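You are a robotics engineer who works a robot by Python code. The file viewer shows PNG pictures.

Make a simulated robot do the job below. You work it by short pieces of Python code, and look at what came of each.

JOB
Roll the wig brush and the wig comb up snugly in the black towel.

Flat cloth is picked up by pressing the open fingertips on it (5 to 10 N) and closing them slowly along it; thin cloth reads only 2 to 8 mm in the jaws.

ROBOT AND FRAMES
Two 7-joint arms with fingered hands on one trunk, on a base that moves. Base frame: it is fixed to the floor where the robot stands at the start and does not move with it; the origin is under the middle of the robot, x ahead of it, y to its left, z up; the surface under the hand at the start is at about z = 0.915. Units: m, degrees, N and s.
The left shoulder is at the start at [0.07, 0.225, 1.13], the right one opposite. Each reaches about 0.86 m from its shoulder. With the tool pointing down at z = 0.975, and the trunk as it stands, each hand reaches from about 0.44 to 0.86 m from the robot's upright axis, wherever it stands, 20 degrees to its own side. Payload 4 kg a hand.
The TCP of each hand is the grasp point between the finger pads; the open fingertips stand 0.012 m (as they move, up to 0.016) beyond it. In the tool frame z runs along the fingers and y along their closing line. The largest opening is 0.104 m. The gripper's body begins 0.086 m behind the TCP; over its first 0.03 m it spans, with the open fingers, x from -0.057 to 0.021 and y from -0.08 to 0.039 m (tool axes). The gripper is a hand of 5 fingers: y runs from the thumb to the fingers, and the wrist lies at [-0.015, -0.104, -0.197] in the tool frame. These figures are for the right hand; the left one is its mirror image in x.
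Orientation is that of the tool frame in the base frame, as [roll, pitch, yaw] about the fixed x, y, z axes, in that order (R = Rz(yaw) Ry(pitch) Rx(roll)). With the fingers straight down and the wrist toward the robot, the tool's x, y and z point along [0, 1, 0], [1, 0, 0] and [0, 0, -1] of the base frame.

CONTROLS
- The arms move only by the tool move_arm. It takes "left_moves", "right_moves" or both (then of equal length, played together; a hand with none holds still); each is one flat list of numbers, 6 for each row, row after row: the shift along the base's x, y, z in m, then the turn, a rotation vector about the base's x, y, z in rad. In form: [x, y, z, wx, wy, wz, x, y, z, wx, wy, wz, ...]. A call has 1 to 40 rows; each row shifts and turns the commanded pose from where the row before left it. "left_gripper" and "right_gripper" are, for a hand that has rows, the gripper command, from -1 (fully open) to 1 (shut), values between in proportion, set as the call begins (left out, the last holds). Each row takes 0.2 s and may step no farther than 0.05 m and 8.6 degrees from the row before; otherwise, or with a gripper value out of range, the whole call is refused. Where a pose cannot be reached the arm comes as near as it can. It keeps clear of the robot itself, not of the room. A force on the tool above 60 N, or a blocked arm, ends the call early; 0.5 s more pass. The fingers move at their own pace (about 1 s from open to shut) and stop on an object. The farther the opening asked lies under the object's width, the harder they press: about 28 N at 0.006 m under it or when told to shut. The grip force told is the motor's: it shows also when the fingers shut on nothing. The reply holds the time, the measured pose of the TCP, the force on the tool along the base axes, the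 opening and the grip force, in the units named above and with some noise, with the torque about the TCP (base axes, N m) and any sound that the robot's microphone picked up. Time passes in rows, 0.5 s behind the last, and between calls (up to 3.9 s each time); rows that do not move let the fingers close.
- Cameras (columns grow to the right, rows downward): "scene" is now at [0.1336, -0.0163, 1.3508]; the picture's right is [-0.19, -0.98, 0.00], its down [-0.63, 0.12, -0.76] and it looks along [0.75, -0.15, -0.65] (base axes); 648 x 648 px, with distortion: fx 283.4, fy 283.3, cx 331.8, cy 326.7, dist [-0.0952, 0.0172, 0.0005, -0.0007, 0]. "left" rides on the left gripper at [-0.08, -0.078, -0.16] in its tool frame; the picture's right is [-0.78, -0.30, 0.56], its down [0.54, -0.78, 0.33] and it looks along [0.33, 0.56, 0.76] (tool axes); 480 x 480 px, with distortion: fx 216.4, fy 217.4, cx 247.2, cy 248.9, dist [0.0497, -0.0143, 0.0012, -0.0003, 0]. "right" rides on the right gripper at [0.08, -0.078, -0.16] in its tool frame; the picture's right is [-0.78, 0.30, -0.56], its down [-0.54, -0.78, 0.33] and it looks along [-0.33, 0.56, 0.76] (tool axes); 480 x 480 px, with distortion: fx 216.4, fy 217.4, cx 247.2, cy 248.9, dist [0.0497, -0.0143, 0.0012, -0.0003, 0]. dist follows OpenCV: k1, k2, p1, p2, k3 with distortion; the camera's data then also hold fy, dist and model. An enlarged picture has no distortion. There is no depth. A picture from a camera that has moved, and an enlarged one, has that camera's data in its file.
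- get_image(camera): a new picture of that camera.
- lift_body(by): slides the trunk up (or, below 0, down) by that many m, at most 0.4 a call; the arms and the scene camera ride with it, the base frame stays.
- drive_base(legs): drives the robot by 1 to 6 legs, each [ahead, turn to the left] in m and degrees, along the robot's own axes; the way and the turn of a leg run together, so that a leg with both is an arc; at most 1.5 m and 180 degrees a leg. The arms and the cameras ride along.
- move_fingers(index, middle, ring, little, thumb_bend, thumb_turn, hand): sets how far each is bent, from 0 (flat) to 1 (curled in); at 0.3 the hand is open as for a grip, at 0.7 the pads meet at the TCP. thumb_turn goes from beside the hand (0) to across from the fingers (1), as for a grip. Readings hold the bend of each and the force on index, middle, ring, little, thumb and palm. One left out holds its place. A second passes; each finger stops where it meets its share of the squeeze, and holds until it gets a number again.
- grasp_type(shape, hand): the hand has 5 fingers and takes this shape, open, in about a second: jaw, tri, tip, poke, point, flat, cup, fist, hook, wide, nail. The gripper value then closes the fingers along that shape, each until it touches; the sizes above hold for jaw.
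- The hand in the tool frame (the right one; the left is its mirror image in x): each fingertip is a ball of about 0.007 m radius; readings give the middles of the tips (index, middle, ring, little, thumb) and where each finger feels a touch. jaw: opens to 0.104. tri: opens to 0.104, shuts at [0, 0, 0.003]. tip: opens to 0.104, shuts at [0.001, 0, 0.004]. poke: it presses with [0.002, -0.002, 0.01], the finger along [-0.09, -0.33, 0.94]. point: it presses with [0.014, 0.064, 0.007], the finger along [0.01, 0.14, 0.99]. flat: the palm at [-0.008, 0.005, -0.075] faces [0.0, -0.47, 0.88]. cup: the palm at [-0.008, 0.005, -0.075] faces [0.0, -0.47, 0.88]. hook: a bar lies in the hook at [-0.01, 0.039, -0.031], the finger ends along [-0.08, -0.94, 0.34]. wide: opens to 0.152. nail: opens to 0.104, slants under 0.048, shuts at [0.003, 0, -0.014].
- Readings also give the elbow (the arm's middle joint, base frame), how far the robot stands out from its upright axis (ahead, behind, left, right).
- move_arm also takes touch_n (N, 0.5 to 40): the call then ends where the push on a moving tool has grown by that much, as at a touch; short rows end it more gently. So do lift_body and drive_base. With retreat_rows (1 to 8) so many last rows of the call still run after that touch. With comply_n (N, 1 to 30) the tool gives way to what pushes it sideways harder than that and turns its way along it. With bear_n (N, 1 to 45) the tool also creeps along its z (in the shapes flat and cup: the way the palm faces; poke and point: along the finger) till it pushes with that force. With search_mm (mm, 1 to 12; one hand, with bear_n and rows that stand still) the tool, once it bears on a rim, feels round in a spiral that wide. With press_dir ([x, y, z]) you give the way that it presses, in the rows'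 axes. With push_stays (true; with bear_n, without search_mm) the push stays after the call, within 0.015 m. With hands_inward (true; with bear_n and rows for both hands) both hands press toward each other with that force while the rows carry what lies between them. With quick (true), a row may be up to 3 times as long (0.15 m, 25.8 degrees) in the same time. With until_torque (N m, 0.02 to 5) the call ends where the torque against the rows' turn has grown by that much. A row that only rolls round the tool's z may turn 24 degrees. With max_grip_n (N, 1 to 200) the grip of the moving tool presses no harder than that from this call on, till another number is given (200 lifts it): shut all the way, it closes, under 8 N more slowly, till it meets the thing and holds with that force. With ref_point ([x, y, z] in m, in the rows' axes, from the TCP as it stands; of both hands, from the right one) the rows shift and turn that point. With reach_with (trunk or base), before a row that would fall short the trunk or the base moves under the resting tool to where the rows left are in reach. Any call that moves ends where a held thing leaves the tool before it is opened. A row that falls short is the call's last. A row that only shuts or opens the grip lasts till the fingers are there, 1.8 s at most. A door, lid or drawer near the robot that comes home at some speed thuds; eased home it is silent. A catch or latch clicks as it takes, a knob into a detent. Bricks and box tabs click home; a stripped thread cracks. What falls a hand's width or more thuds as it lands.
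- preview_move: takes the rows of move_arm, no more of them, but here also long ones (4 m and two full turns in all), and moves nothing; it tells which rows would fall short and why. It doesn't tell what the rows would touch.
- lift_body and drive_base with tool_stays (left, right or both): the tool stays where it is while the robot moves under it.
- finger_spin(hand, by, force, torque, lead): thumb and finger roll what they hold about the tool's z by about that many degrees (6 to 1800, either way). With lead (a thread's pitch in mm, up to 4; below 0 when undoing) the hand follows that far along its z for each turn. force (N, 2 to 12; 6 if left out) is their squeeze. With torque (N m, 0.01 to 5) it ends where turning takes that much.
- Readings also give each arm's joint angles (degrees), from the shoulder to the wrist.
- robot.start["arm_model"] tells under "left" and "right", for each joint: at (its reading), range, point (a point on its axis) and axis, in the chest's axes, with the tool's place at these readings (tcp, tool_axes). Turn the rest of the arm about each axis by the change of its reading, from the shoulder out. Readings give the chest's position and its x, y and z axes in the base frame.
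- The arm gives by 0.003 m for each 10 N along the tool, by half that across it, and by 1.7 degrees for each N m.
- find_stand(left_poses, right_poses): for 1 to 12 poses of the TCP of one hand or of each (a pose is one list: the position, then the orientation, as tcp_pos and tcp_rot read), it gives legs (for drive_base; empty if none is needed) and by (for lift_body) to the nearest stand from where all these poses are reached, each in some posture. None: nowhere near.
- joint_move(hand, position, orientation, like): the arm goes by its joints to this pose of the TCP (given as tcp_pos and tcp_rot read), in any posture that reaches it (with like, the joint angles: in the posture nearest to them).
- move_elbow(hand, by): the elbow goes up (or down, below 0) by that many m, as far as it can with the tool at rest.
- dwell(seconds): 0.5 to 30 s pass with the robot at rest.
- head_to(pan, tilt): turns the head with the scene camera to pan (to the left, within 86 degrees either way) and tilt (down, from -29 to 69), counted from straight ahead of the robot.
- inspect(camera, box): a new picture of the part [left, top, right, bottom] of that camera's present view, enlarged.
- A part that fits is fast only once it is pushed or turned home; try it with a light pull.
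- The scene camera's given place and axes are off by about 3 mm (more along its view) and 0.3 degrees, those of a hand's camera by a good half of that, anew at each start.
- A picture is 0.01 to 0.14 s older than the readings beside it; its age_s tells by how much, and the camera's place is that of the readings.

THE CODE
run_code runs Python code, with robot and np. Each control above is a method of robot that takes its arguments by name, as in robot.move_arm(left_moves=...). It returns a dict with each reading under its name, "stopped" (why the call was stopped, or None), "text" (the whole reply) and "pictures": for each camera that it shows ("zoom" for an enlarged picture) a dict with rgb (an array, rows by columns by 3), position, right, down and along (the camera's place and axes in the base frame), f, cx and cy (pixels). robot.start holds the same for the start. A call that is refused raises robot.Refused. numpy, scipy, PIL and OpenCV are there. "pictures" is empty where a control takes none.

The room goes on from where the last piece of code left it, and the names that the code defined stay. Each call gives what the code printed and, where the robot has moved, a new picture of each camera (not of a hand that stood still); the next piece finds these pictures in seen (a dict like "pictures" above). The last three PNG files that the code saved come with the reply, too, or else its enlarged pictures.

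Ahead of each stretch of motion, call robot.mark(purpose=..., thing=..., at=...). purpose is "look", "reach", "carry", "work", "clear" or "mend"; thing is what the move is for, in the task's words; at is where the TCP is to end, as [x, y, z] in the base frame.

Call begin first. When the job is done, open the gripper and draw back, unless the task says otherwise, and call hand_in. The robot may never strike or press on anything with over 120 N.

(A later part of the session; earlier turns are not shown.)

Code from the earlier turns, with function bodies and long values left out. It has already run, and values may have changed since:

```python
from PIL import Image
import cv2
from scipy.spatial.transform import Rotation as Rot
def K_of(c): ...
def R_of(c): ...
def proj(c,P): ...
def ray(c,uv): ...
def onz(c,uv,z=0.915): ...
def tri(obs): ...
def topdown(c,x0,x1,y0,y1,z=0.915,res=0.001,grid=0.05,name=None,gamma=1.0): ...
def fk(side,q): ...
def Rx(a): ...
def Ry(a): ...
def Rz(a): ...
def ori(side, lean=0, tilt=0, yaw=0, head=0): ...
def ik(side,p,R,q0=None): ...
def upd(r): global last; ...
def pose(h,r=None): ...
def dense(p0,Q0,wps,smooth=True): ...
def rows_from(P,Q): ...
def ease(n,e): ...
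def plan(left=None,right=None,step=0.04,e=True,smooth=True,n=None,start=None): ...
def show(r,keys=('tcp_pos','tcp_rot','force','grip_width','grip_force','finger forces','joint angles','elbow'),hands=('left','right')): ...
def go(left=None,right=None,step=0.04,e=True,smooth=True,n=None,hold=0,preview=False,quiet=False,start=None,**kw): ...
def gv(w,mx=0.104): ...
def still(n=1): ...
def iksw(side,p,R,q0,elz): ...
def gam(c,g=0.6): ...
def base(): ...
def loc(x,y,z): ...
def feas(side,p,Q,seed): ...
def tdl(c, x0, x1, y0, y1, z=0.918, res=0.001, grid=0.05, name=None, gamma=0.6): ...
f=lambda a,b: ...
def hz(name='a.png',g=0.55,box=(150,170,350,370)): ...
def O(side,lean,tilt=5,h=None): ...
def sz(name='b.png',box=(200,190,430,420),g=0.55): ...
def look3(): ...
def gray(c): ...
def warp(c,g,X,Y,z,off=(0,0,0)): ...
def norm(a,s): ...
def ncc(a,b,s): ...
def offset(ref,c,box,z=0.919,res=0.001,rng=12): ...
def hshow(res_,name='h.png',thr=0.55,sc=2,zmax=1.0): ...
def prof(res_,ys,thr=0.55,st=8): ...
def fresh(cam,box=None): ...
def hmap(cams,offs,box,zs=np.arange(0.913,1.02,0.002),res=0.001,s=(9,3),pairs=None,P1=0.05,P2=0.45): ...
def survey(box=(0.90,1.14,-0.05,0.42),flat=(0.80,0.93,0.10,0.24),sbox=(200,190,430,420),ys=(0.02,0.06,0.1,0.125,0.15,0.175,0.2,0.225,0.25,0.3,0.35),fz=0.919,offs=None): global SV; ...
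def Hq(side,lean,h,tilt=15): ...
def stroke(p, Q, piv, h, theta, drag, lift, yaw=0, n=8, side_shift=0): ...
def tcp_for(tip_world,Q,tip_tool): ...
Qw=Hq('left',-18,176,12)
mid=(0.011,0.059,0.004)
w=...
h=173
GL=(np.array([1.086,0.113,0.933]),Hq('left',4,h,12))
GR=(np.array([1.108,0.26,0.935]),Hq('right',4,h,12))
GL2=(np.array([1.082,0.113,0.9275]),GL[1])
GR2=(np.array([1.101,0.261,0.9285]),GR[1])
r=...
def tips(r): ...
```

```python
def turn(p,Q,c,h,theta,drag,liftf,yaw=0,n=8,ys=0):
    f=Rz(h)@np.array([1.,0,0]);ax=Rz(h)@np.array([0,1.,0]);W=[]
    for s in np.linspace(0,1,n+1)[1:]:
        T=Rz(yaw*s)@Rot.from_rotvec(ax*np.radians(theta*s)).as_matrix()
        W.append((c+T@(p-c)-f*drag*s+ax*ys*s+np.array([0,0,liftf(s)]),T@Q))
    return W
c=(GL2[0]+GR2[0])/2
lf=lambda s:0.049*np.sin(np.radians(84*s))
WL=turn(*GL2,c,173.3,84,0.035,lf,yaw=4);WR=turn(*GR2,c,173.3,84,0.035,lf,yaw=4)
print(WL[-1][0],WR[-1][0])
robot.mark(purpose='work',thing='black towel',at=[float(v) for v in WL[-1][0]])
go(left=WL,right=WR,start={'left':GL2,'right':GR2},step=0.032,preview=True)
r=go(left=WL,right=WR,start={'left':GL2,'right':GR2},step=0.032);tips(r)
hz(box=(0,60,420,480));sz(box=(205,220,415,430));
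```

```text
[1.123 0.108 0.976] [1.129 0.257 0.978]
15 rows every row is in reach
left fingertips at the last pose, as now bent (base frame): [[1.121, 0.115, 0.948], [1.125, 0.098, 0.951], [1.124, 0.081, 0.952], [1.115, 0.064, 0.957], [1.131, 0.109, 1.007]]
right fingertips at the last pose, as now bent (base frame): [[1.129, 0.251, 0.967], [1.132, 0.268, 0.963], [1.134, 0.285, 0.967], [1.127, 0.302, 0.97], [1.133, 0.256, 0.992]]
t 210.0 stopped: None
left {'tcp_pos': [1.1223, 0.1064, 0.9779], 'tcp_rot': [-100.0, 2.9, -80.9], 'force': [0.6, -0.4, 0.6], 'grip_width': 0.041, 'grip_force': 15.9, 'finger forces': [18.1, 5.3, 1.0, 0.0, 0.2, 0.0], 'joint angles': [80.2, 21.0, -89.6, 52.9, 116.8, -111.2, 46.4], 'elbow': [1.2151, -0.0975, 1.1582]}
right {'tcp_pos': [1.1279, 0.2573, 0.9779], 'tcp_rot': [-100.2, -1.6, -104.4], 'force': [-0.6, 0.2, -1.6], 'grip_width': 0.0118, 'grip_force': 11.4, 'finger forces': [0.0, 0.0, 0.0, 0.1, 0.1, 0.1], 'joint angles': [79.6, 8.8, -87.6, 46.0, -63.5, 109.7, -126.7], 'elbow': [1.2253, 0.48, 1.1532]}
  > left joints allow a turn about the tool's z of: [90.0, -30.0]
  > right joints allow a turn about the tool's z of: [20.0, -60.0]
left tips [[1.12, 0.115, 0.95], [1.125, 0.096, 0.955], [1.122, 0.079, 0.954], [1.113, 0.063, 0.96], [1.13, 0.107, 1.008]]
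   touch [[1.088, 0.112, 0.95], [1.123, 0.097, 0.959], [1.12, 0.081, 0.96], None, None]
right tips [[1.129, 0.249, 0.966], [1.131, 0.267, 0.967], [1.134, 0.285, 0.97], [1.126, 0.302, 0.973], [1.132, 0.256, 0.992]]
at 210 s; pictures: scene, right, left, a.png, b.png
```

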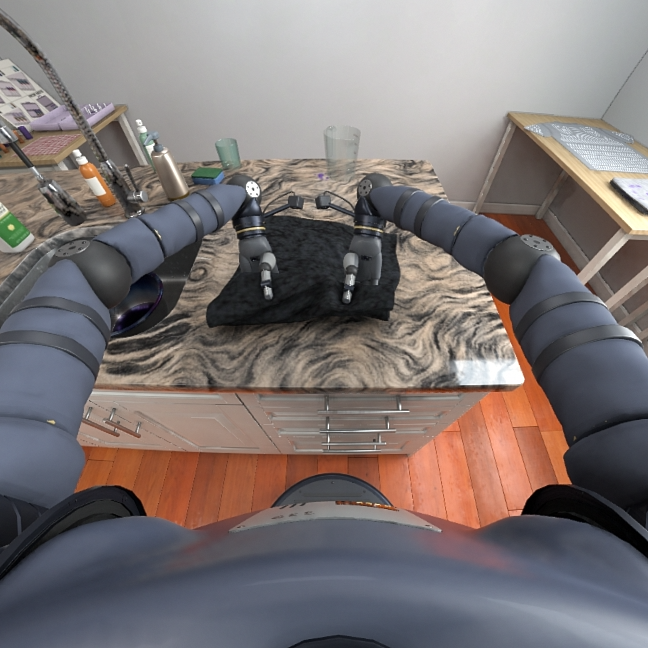

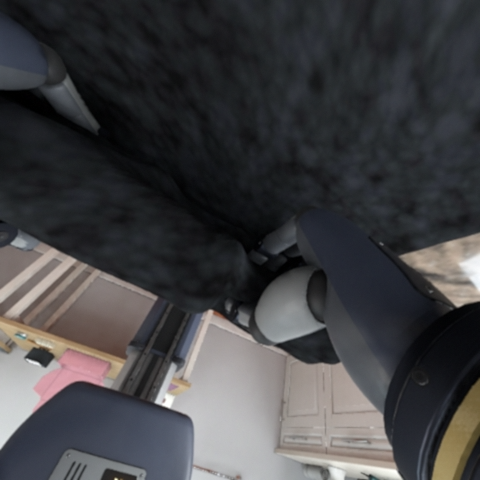

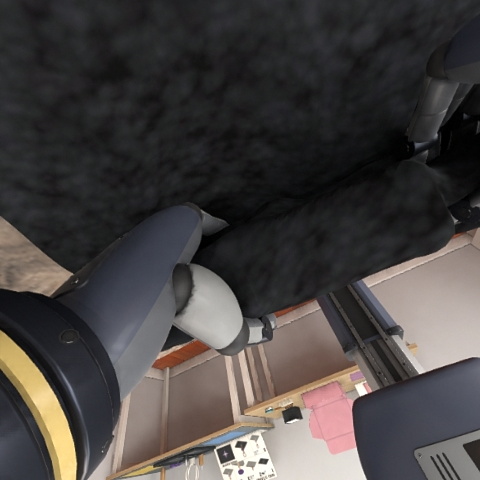

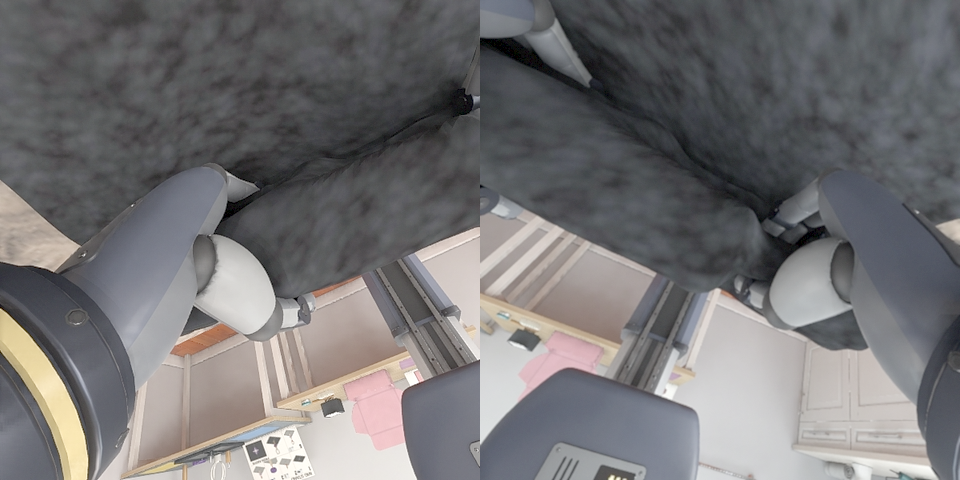

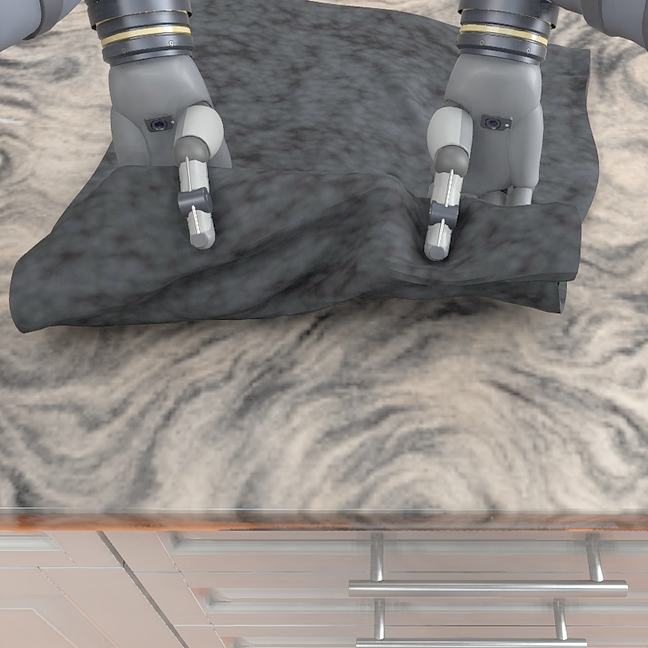

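```python
h=177.3
robot.mark(purpose='reach',thing='black towel',at=[1.105,0.262,0.975])
w=[((1.118,0.259,0.988),Hq('right',-74,h,12)),((1.10,0.261,0.995),Hq('right',-50,h,12)),((1.098,0.263,1.0),Hq('right',-20,h,12)),((1.103,0.264,1.0),Hq('right',3,h,12))]
go(right=w,start={'right':WR[-1]},preview=True)
r=go(right=w,start={'right':WR[-1]},step=0.036,right_gripper=gv(0.095));CR=w[-1];CL=WL[-1];show(r,hands=('left',));tips(r)
hz(box=(0,60,420,480));sz(box=(205,220,415,430));
```

```text
12 rows every row is in reach
right fingertips at the last pose, as now bent (base frame): [[1.089, 0.258, 0.997], [1.093, 0.275, 0.996], [1.097, 0.292, 0.995], [1.099, 0.309, 1.004], [1.117, 0.262, 0.998]]
t 213.5 stopped: None
right {'tcp_pos': [1.1033, 0.264, 1.002], 'tcp_rot': [176.9, -12.2, -92.0], 'force': [-0.8, -0.3, 0.1], 'grip_width': 0.096, 'grip_force': 0.1, 'finger forces': [0.1, 0.0, 0.0, 0.0, 0.1, 0.0], 'joint angles': [90.4, 34.5, -96.2, 120.4, -133.7, 74.0, -81.8], 'elbow': [1.2718, 0.6215, 1.2134]}
  > right joints allow a turn about the tool's z of: [290.0, -50.0]
t 213.5 stopped: None
left {'tcp_pos': [1.1225, 0.1077, 0.9769], 'tcp_rot': [-100.3, 2.8, -80.7], 'force': [-0.8, -0.2, -0.9], 'grip_width': 0.04, 'grip_force': 16.0, 'finger forces': [19.0, 6.1, 1.4, 0.1, 0.1, 0.0], 'joint angles': [80.0, 21.2, -89.6, 53.2, 116.5, -110.8, 46.6], 'elbow': [1.2154, -0.1019, 1.1584]}
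  > right joints allow a turn about the tool's z of: [290.0, -50.0]
left tips [[1.12, 0.116, 0.949], [1.124, 0.098, 0.953], [1.123, 0.08, 0.953], [1.114, 0.064, 0.961], [1.129, 0.109, 1.007]]
   touch [[1.089, 0.113, 0.949], [1.123, 0.098, 0.958], [1.121, 0.083, 0.96], None, None]
right tips [[1.048, 0.26, 1.003], [1.048, 0.277, 0.998], [1.049, 0.293, 0.998], [1.052, 0.312, 1.012], [1.159, 0.261, 0.997]]
at 214 s; pictures: scene, right, a.png, b.png
```

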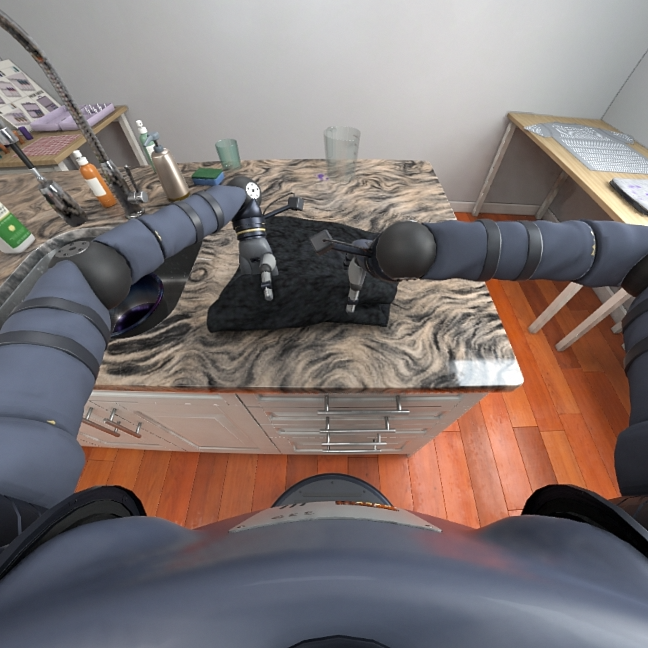

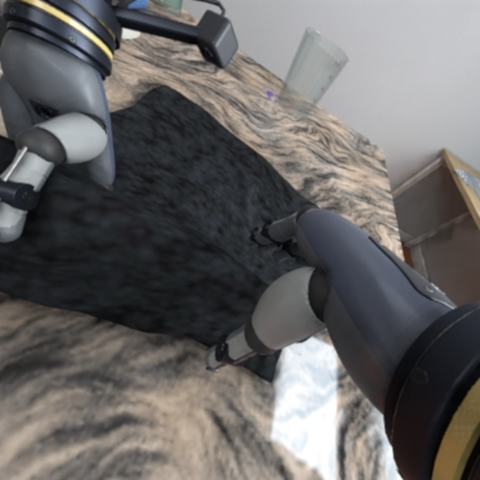

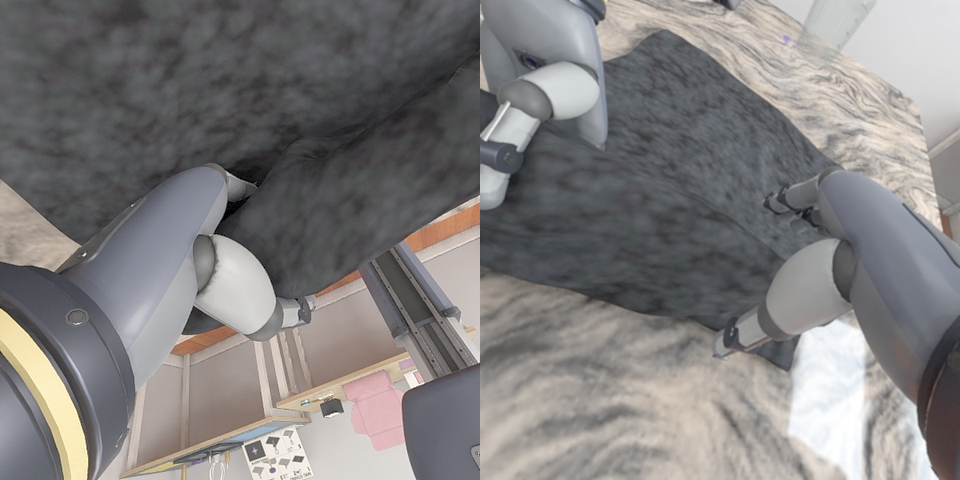

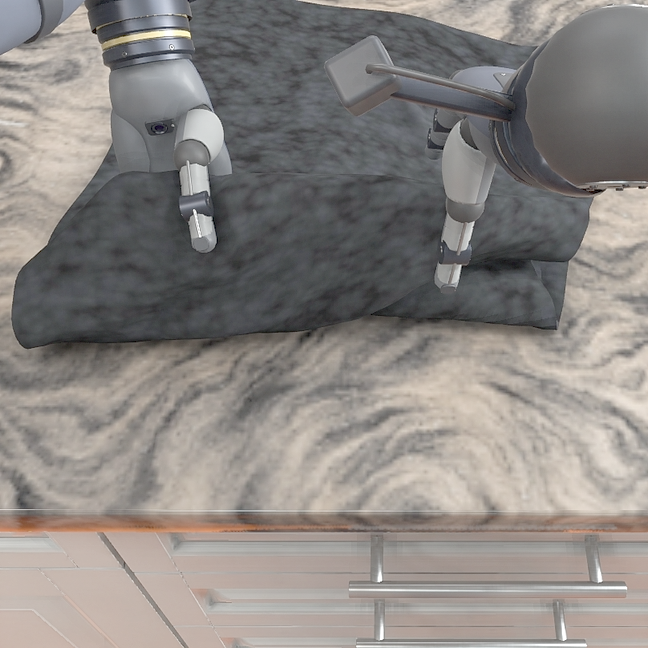

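```python
z=fresh('scene',(205,220,415,430));r_=fresh('right');l=fresh('left')
orr=offset(z,r_,(0.88,0.98,0.13,0.24));print(orr)
hm=hmap([z,r_],[(0,0,0),orr[0]],(0.96,1.20,-0.05,0.42),zs=np.arange(0.913,1.04,0.002));hshow(hm,thr=0.45,zmax=1.04);prof(hm,(0.1,0.125,0.15,0.175,0.2,0.225,0.25,0.275,0.3,0.35),thr=0.45)
Image.fromarray(np.hstack([cv2.resize(gam(c,0.45),(720,720),interpolation=cv2.INTER_CUBIC) for c in (fresh('left',(200,60,480,340)),fresh('right',(20,120,320,420)))])).save('a.png')
Image.fromarray(gam(fresh('scene',(290,240,410,360)),0.45)).save('b.png')
```

```text
(array([-0.001, -0.004,  0.   ]), 0.85035586)
   x    960  968  976  984  992 1000 1008 1016 1024 1032 1040 1048 1056 1064 1072 1080 1088 1096 1104 1112 1120 1128 1136 1144 1152 1160 1168 1176 1184 1192
0.100     .    .    .    .    2    8  112  116   72    .  122  124  122  124  124   54   58    .  120    6   94    .    .   34    .   10    .    .    .    .
0.125    10   12   12   14   18    .    .    0   78   76  110    .    .    .  118   58    .  110  110  104  100   88   46   40   20   10    8    8    8    .
0.150    10   12   10   14   18   74    .    .    .    .  106    .    .    .    .   22  108  110  108  104   88   74   56   46   18   10    8    8    8    8
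0.175    10   10   10   14   18    .    .    .   76   10   20  112  120    .   62   70  104  106  104   98   86   70   58   52    8   10    8    8    8    8
0.200    10   10   10   12   16    8    2   10   18    .   18   60   66    .   66   68  102  104  102   94   86   72   56   52    8    8    8    8    8    8
0.225     8   10    8   10   16    6   12   20    .    .    .   72   78   86   66   70  102  104  102   96   86   80   70   56    8    8    8    8    8    8
0.250    12   10    4   10   12   16    .   22    .    .   82   88   26  110  118    .    .  100  100   96   86   84    8    8    8    8    8    8    8    8
0.275    22   28    .    6    4   10   16   24   68   76    .   38   22    .    .    .    .   54   46   98    .    .   10    6    .    8    8    8    8    8
0.300    22   26   34    .    .   -2    4    .    .    .    .    .   28   32   22    .    .    .   20    .   12    .    .   18   18    8    8    6    8    6
0.350    60    .   36   42    .    .    .    .    6    .    .    .    .    .    .    .    .    .   68    .    .   16   18   28    8    6    8    8    8    6
at 214 s; pictures: h.png, a.png, b.png
```

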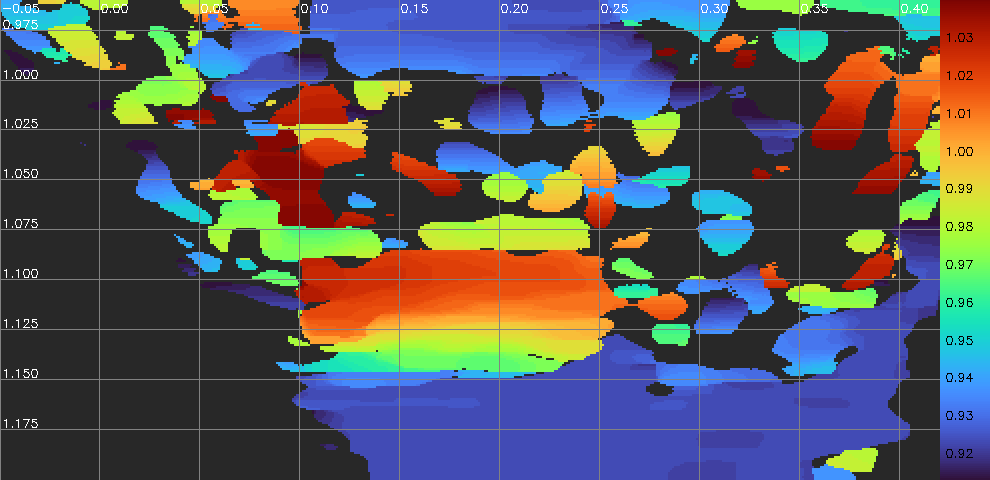

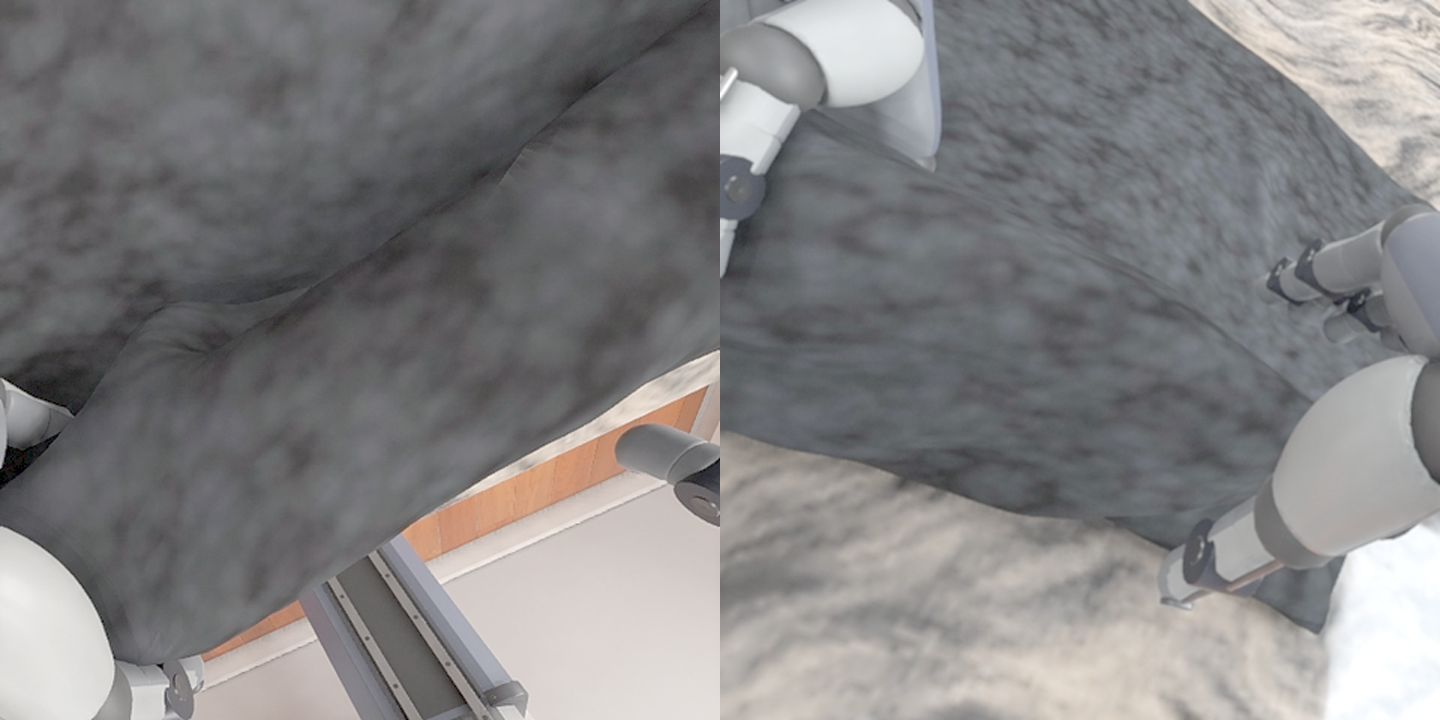

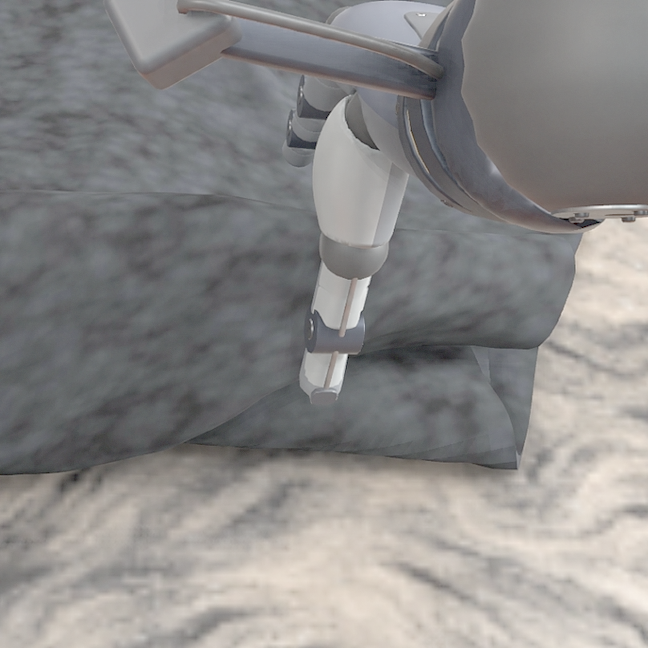

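```python
w=[((1.103,0.256,0.980),Hq('right',3,h,12))]
r=go(right=w,start={'right':CR},n=3,quiet=True);CR=w[-1]
r=upd(robot.move_arm(right_moves=still(6),right_gripper=gv(0.004),max_grip_n=18));show(r);tips(r)
hz(box=(0,60,420,480));sz(box=(205,220,415,430));
```

```text
t 217.6 stopped: None
left {'tcp_pos': [1.1225, 0.1076, 0.9769], 'tcp_rot': [-100.1, 2.7, -80.7], 'force': [-1.3, 0.0, 0.0], 'grip_width': 0.0378, 'grip_force': 16.2, 'finger forces': [19.7, 5.2, 1.5, 0.1, 1.1, 0.1], 'joint angles': [80.0, 21.1, -89.7, 53.1, 116.5, -111.0, 46.6], 'elbow': [1.219, -0.0969, 1.1603]}
right {'tcp_pos': [1.1011, 0.2559, 0.9809], 'tcp_rot': [177.2, -12.2, -92.1], 'force': [-0.5, -0.2, 0.7], 'grip_width': 0.029, 'grip_force': 0.2, 'finger forces': [0.0, 0.1, 0.1, 0.1, 0.1, 0.0], 'joint angles': [88.2, 32.9, -97.4, 119.1, -136.6, 73.4, -80.4], 'elbow': [1.2678, 0.6125, 1.2058]}
  > right joints allow a turn about the tool's z of: [290.0, -50.0]
left tips [[1.12, 0.115, 0.952], [1.125, 0.098, 0.955], [1.124, 0.081, 0.956], [1.115, 0.064, 0.962], [1.128, 0.107, 1.005]]
   touch [[1.089, 0.112, 0.95], [1.122, 0.098, 0.96], [1.121, 0.082, 0.961], None, [1.093, 0.103, 1.015]]
right tips [[1.075, 0.251, 0.98], [1.084, 0.267, 0.975], [1.084, 0.284, 0.975], [1.085, 0.301, 0.984], [1.125, 0.253, 0.977]]
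at 220 s; pictures: scene, right, left, a.png, b.png
```

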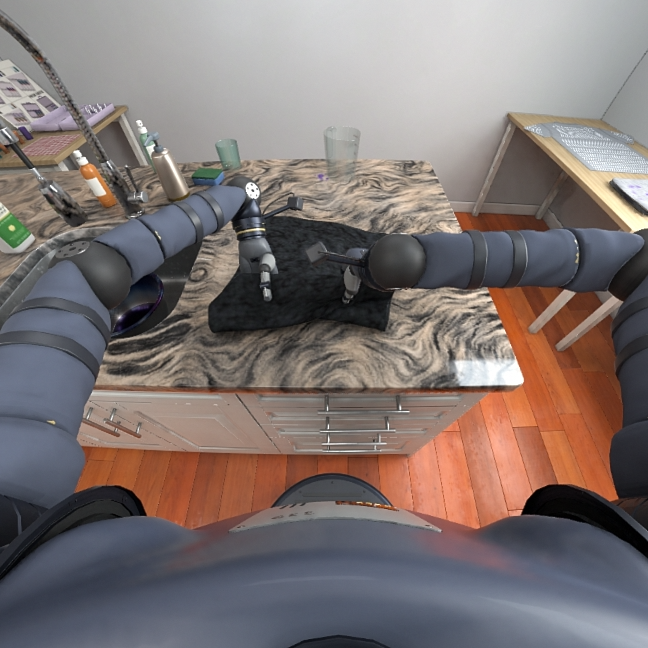

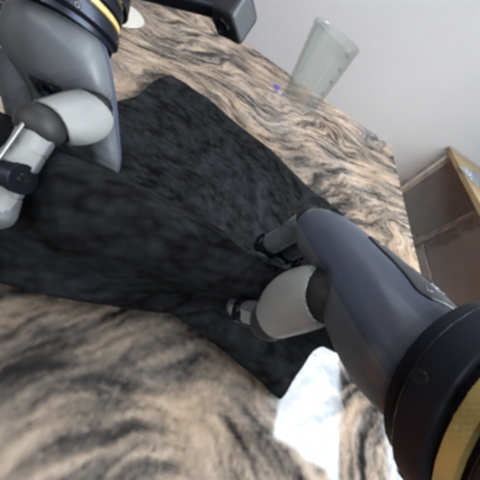

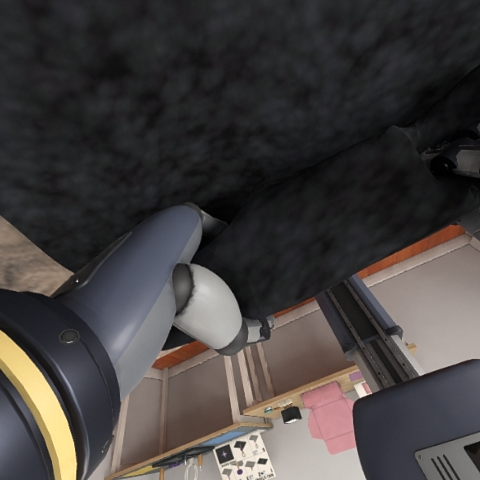

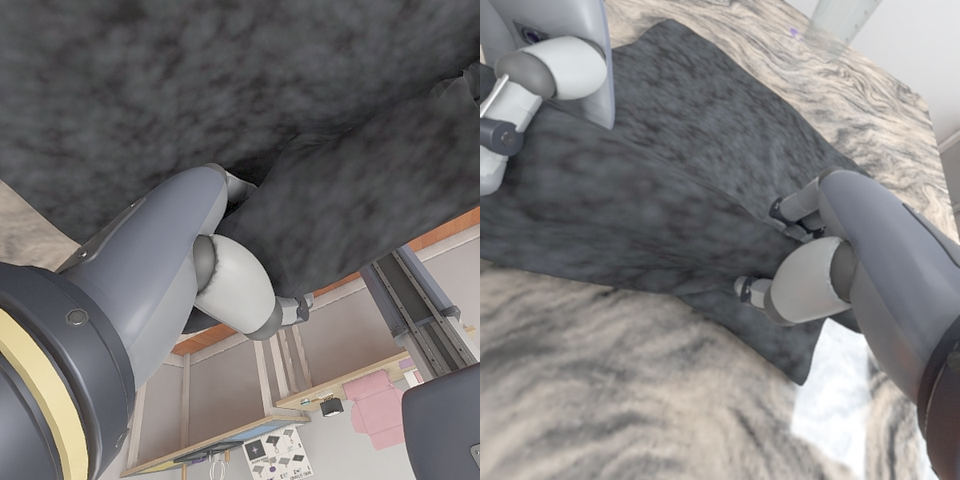

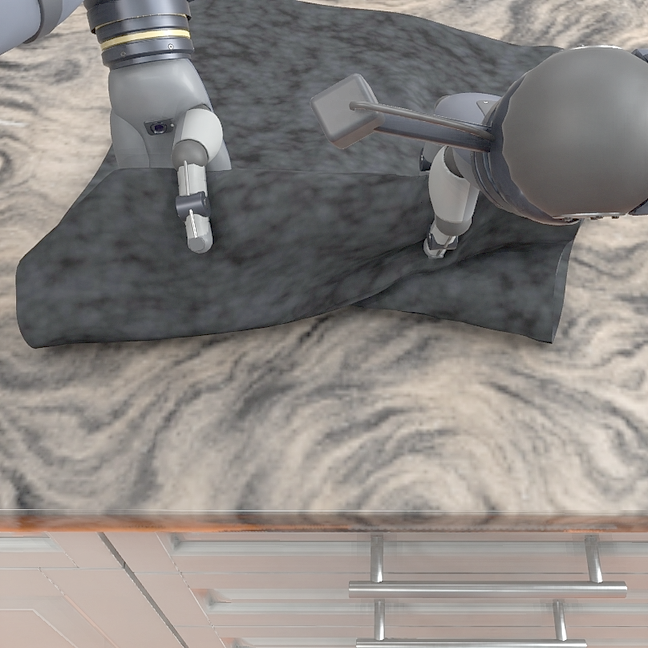

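```python
r=upd(robot.dwell(seconds=0.5));show(r);tips(r)
```

```text
t 220.8 stopped: None
left {'tcp_pos': [1.1223, 0.1075, 0.9771], 'tcp_rot': [-100.1, 2.9, -80.7], 'force': [0.1, -0.8, -0.9], 'grip_width': 0.0363, 'grip_force': 16.2, 'finger forces': [20.4, 5.6, 1.8, 0.0, 1.7, 0.0], 'joint angles': [80.0, 21.2, -89.6, 53.1, 116.6, -110.9, 46.5], 'elbow': [1.2182, -0.1023, 1.161]}
right {'tcp_pos': [1.1012, 0.2561, 0.9807], 'tcp_rot': [177.3, -12.2, -92.0], 'force': [-0.1, 1.5, 0.6], 'grip_width': 0.0035, 'grip_force': 1.5, 'finger forces': [0.0, 0.0, 0.0, 0.0, 0.0, 0.1], 'joint angles': [88.2, 33.0, -97.4, 119.1, -136.4, 73.3, -80.5], 'elbow': [1.2678, 0.6125, 1.2058]}
left tips [[1.12, 0.115, 0.953], [1.126, 0.098, 0.956], [1.124, 0.079, 0.956], [1.115, 0.064, 0.962], [1.129, 0.105, 1.006]]
   touch [[1.089, 0.113, 0.952], [1.123, 0.098, 0.96], [1.122, 0.083, 0.961], None, [1.093, 0.102, 1.016]]
right tips [[1.089, 0.249, 0.977], [1.095, 0.266, 0.975], [1.098, 0.284, 0.974], [1.098, 0.301, 0.984], [1.117, 0.256, 0.976]]
at 221 s; pictures: scene
```

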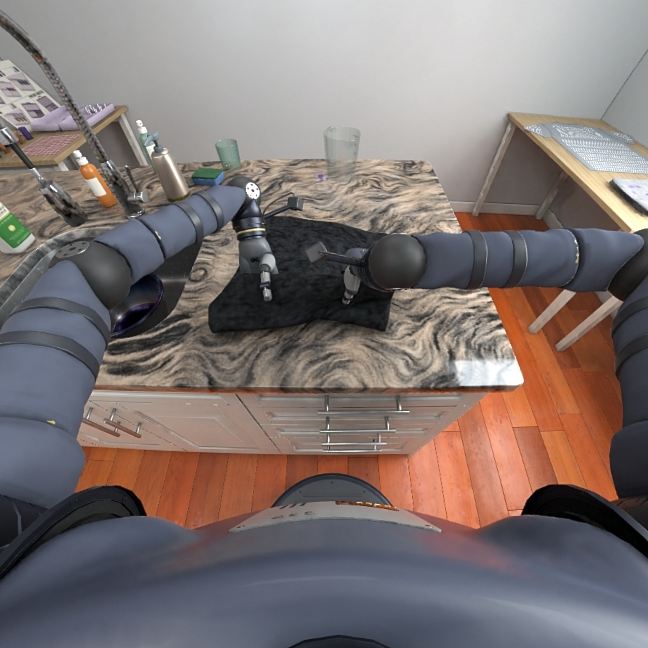

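```python
robot.mark(purpose='work',thing='black towel',at=[1.112,0.256,0.952])
def L_(x,z,lean,y=0.108,t=12): return (np.array([x,y,z]),Hq('left',lean,h,t))
def R_(x,z,lean,y=0.256,t=12): return (np.array([x,y,z]),Hq('right',lean,h,t))
wl=[L_(1.118,0.986,-78),L_(1.108,0.993,-72),L_(1.09,0.99,-60),L_(1.072,0.985,-45),L_(1.07,0.992,-25),L_(1.08,1.0,-5)]
wr=[R_(1.104,0.979,-2),R_(1.106,0.976,-12),R_(1.108,0.971,-25),R_(1.11,0.964,-40),R_(1.112,0.957,-52),R_(1.113,0.953,-58)]
def sync(wl,wr,cl,cr,sub):
    out={}
    for s,w,c0 in (('left',wl,cl),('right',wr,cr)):
        rows=[];p,Q=c0
        for (p1,Q1),k in zip(w,sub):
            d=np.r_[p1-p,Rot.from_matrix(Q1@Q.T).as_rotvec()]/k;rows+=[d]*k;p,Q=p1,Q1
        out[s+'_moves']=[float(v) for v in np.array(rows).ravel()]
    return out
a=sync(wl,wr,CL,CR,[2,2,2,3,3,3]);print(robot.preview_move(**a)['text'])
r=upd(robot.move_arm(**a,left_gripper=gv(0.108,0.152),right_gripper=1));CL,CR=wl[-1],wr[-1];show(r);tips(r)
hz(box=(0,60,420,480));sz(box=(205,220,415,430));
```

```text
every row is in reach
left fingertips at the last pose, as now bent (base frame): [[1.056, 0.117, 0.997], [1.061, 0.099, 0.993], [1.06, 0.081, 0.994], [1.063, 0.064, 1.003], [1.109, 0.105, 1.003]]
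right fingertips at the last pose, as now bent (base frame): [[1.109, 0.25, 0.942], [1.115, 0.266, 0.945], [1.118, 0.283, 0.947], [1.11, 0.301, 0.952], [1.125, 0.257, 0.965]]
t 224.5 stopped: None
left {'tcp_pos': [1.0799, 0.1077, 1.0021], 'tcp_rot': [-175.3, 12.0, -91.9], 'force': [-0.6, -0.1, -0.6], 'grip_width': 0.1067, 'grip_force': 0.2, 'finger forces': [0.1, 0.0, 0.0, 0.1, 0.0, 0.0], 'joint angles': [87.5, 48.7, -89.5, 116.9, 60.2, -68.5, 77.5], 'elbow': [1.289, -0.2379, 1.2006]}
right {'tcp_pos': [1.1133, 0.2567, 0.9537], 'tcp_rot': [-121.7, -6.3, -102.8], 'force': [-1.1, -0.5, -0.8], 'grip_width': 0.0027, 'grip_force': 17.6, 'finger forces': [0.1, 0.1, 0.0, 0.1, 0.0, 0.0], 'joint angles': [82.4, 17.4, -89.6, 66.7, -74.4, 91.0, -121.7], 'elbow': [1.2341, 0.5299, 1.169]}
  > left joints allow a turn about the tool's z of: [210.0, -120.0]
  > right joints allow a turn about the tool's z of: [50.0, -50.0]
left tips [[1.024, 0.116, 0.996], [1.018, 0.101, 0.993], [1.018, 0.083, 0.992], [1.019, 0.064, 1.008], [1.141, 0.105, 1.007]]
right tips [[1.11, 0.251, 0.943], [1.116, 0.266, 0.947], [1.117, 0.283, 0.95], [1.111, 0.3, 0.952], [1.121, 0.256, 0.961]]
at 224 s; pictures: scene, right, left, a.png, b.png
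```

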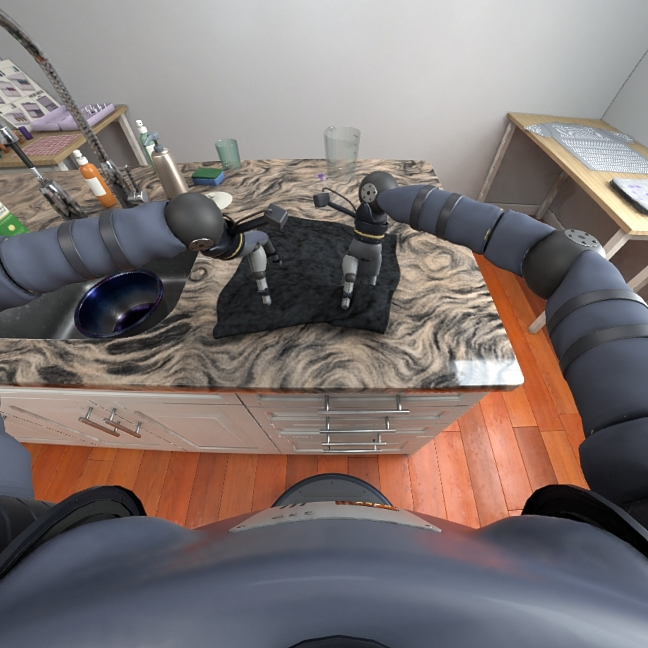

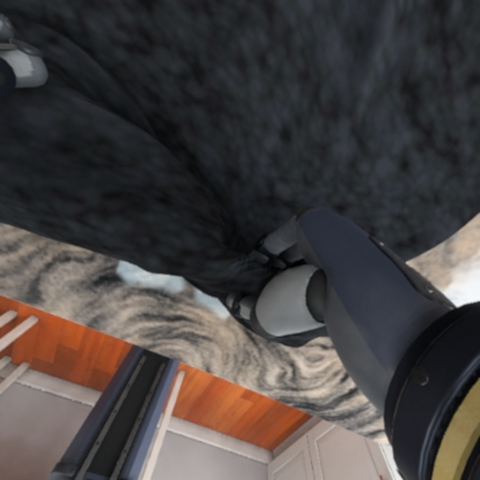

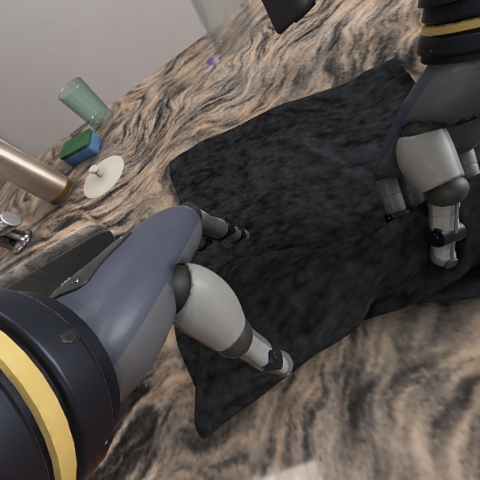

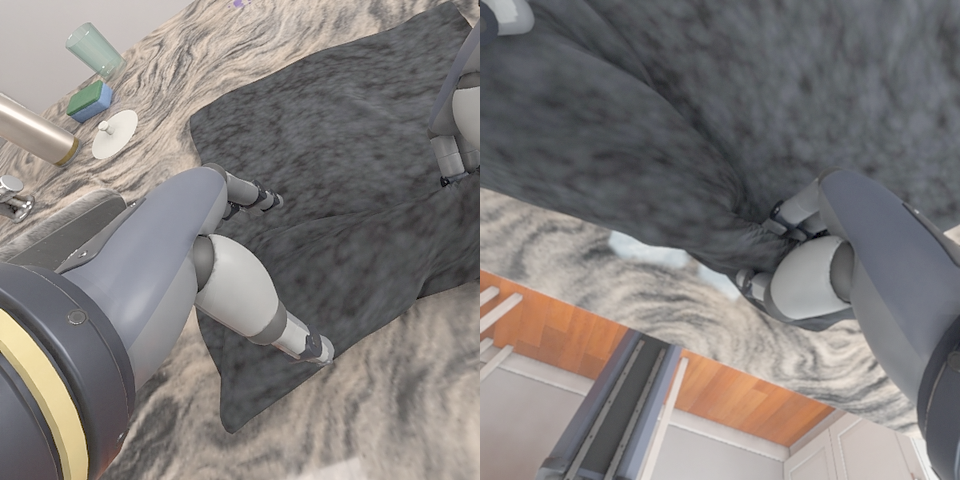

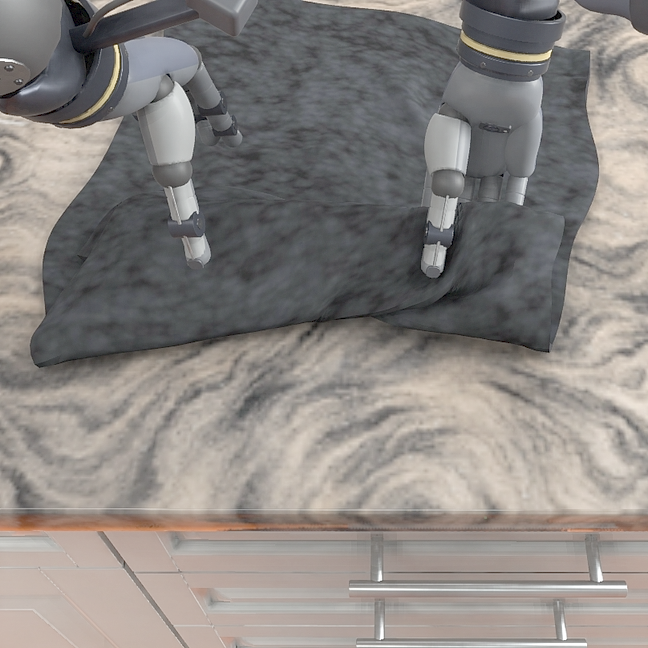

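```python
OFF=[(0,0,0),np.array([0.003,0.002,0]),np.array([0.003,-0.005,0])]
survey(box=(0.96,1.20,-0.05,0.42),flat=(0.88,0.98,0.10,0.22),sbox=(205,220,415,430),offs=OFF)
```

```text
x    960  968  976  984  992 1000 1008 1016 1024 1032 1040 1048 1056 1064 1072 1080 1088 1096 1104 1112 1120 1128 1136 1144 1152 1160 1168 1176 1184 1192
0.020     .    .   54   62   70    .    .   86   92    .   72   82   86   86  102    .    .    .    .    .   36   34   32   30   28    0   -2   -2   -2   -2
0.060    10   16    .   38   46   56   22   30    0   -2    .    0    .   -2    .    .   14   22   16   10   44   46   48    2    4   -2   -2   -2    0    0
0.100     .    .    0    4    4    8   12    .    .    .   48   50    .   42    .   68   66   66   60   46   46    .   54    0   -2   -2   -2   -2    0    0
0.125     6    4    4    4    4    4    6   22   36   36   42   44   42   40   36   70   70   66   58   54   50   44   28    0   -2   -2   -2    0   -2    0
0.150     4    4    4    4    4    4    4    6    .   30    .   38   44    8   70   70   70   68   62   56   50   40   28   -2   -2   -2   -2   -2   -2   -2
0.175     6    4    4    4    4    4    4    4    8   10   36   14    4    4   66   70   70   68   64   58   50   30    .   -2   -2   -2   -2   -2   -2   -2
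0.200     4    4    4    4    4    2    4    2    4    4    .   12    .   84   68   68   70   68   64   68   -2   30   28    0   -2   -2   -2    0    0   -2
0.225     2    2    2    2    2    2    2    4    2    4    2    .   90   84   84   68   66   64   60   48   40   28    .    0   -2   -2   -2   -2   -2    2
0.250     0    0    2    2    2    2    2    4    2    4    4   56  100   92    .    .    .   64   56   50   44   34   28   -2    0   -2   -2    .    2    2
0.300     2    2    .   -2    .   42   36   14   14   92    .   80   82   26   20   20   32   34   28    .   12    .    .   36   84   22   22   14   14    0
0.350    14    .   22    .    .    .   42   44   42    .    .    .   -2    .   76   78    .    .    .    .   96    .   36   36   22    .    .    .    8    2
at 224 s; pictures: h.png, b.png, a.png
```

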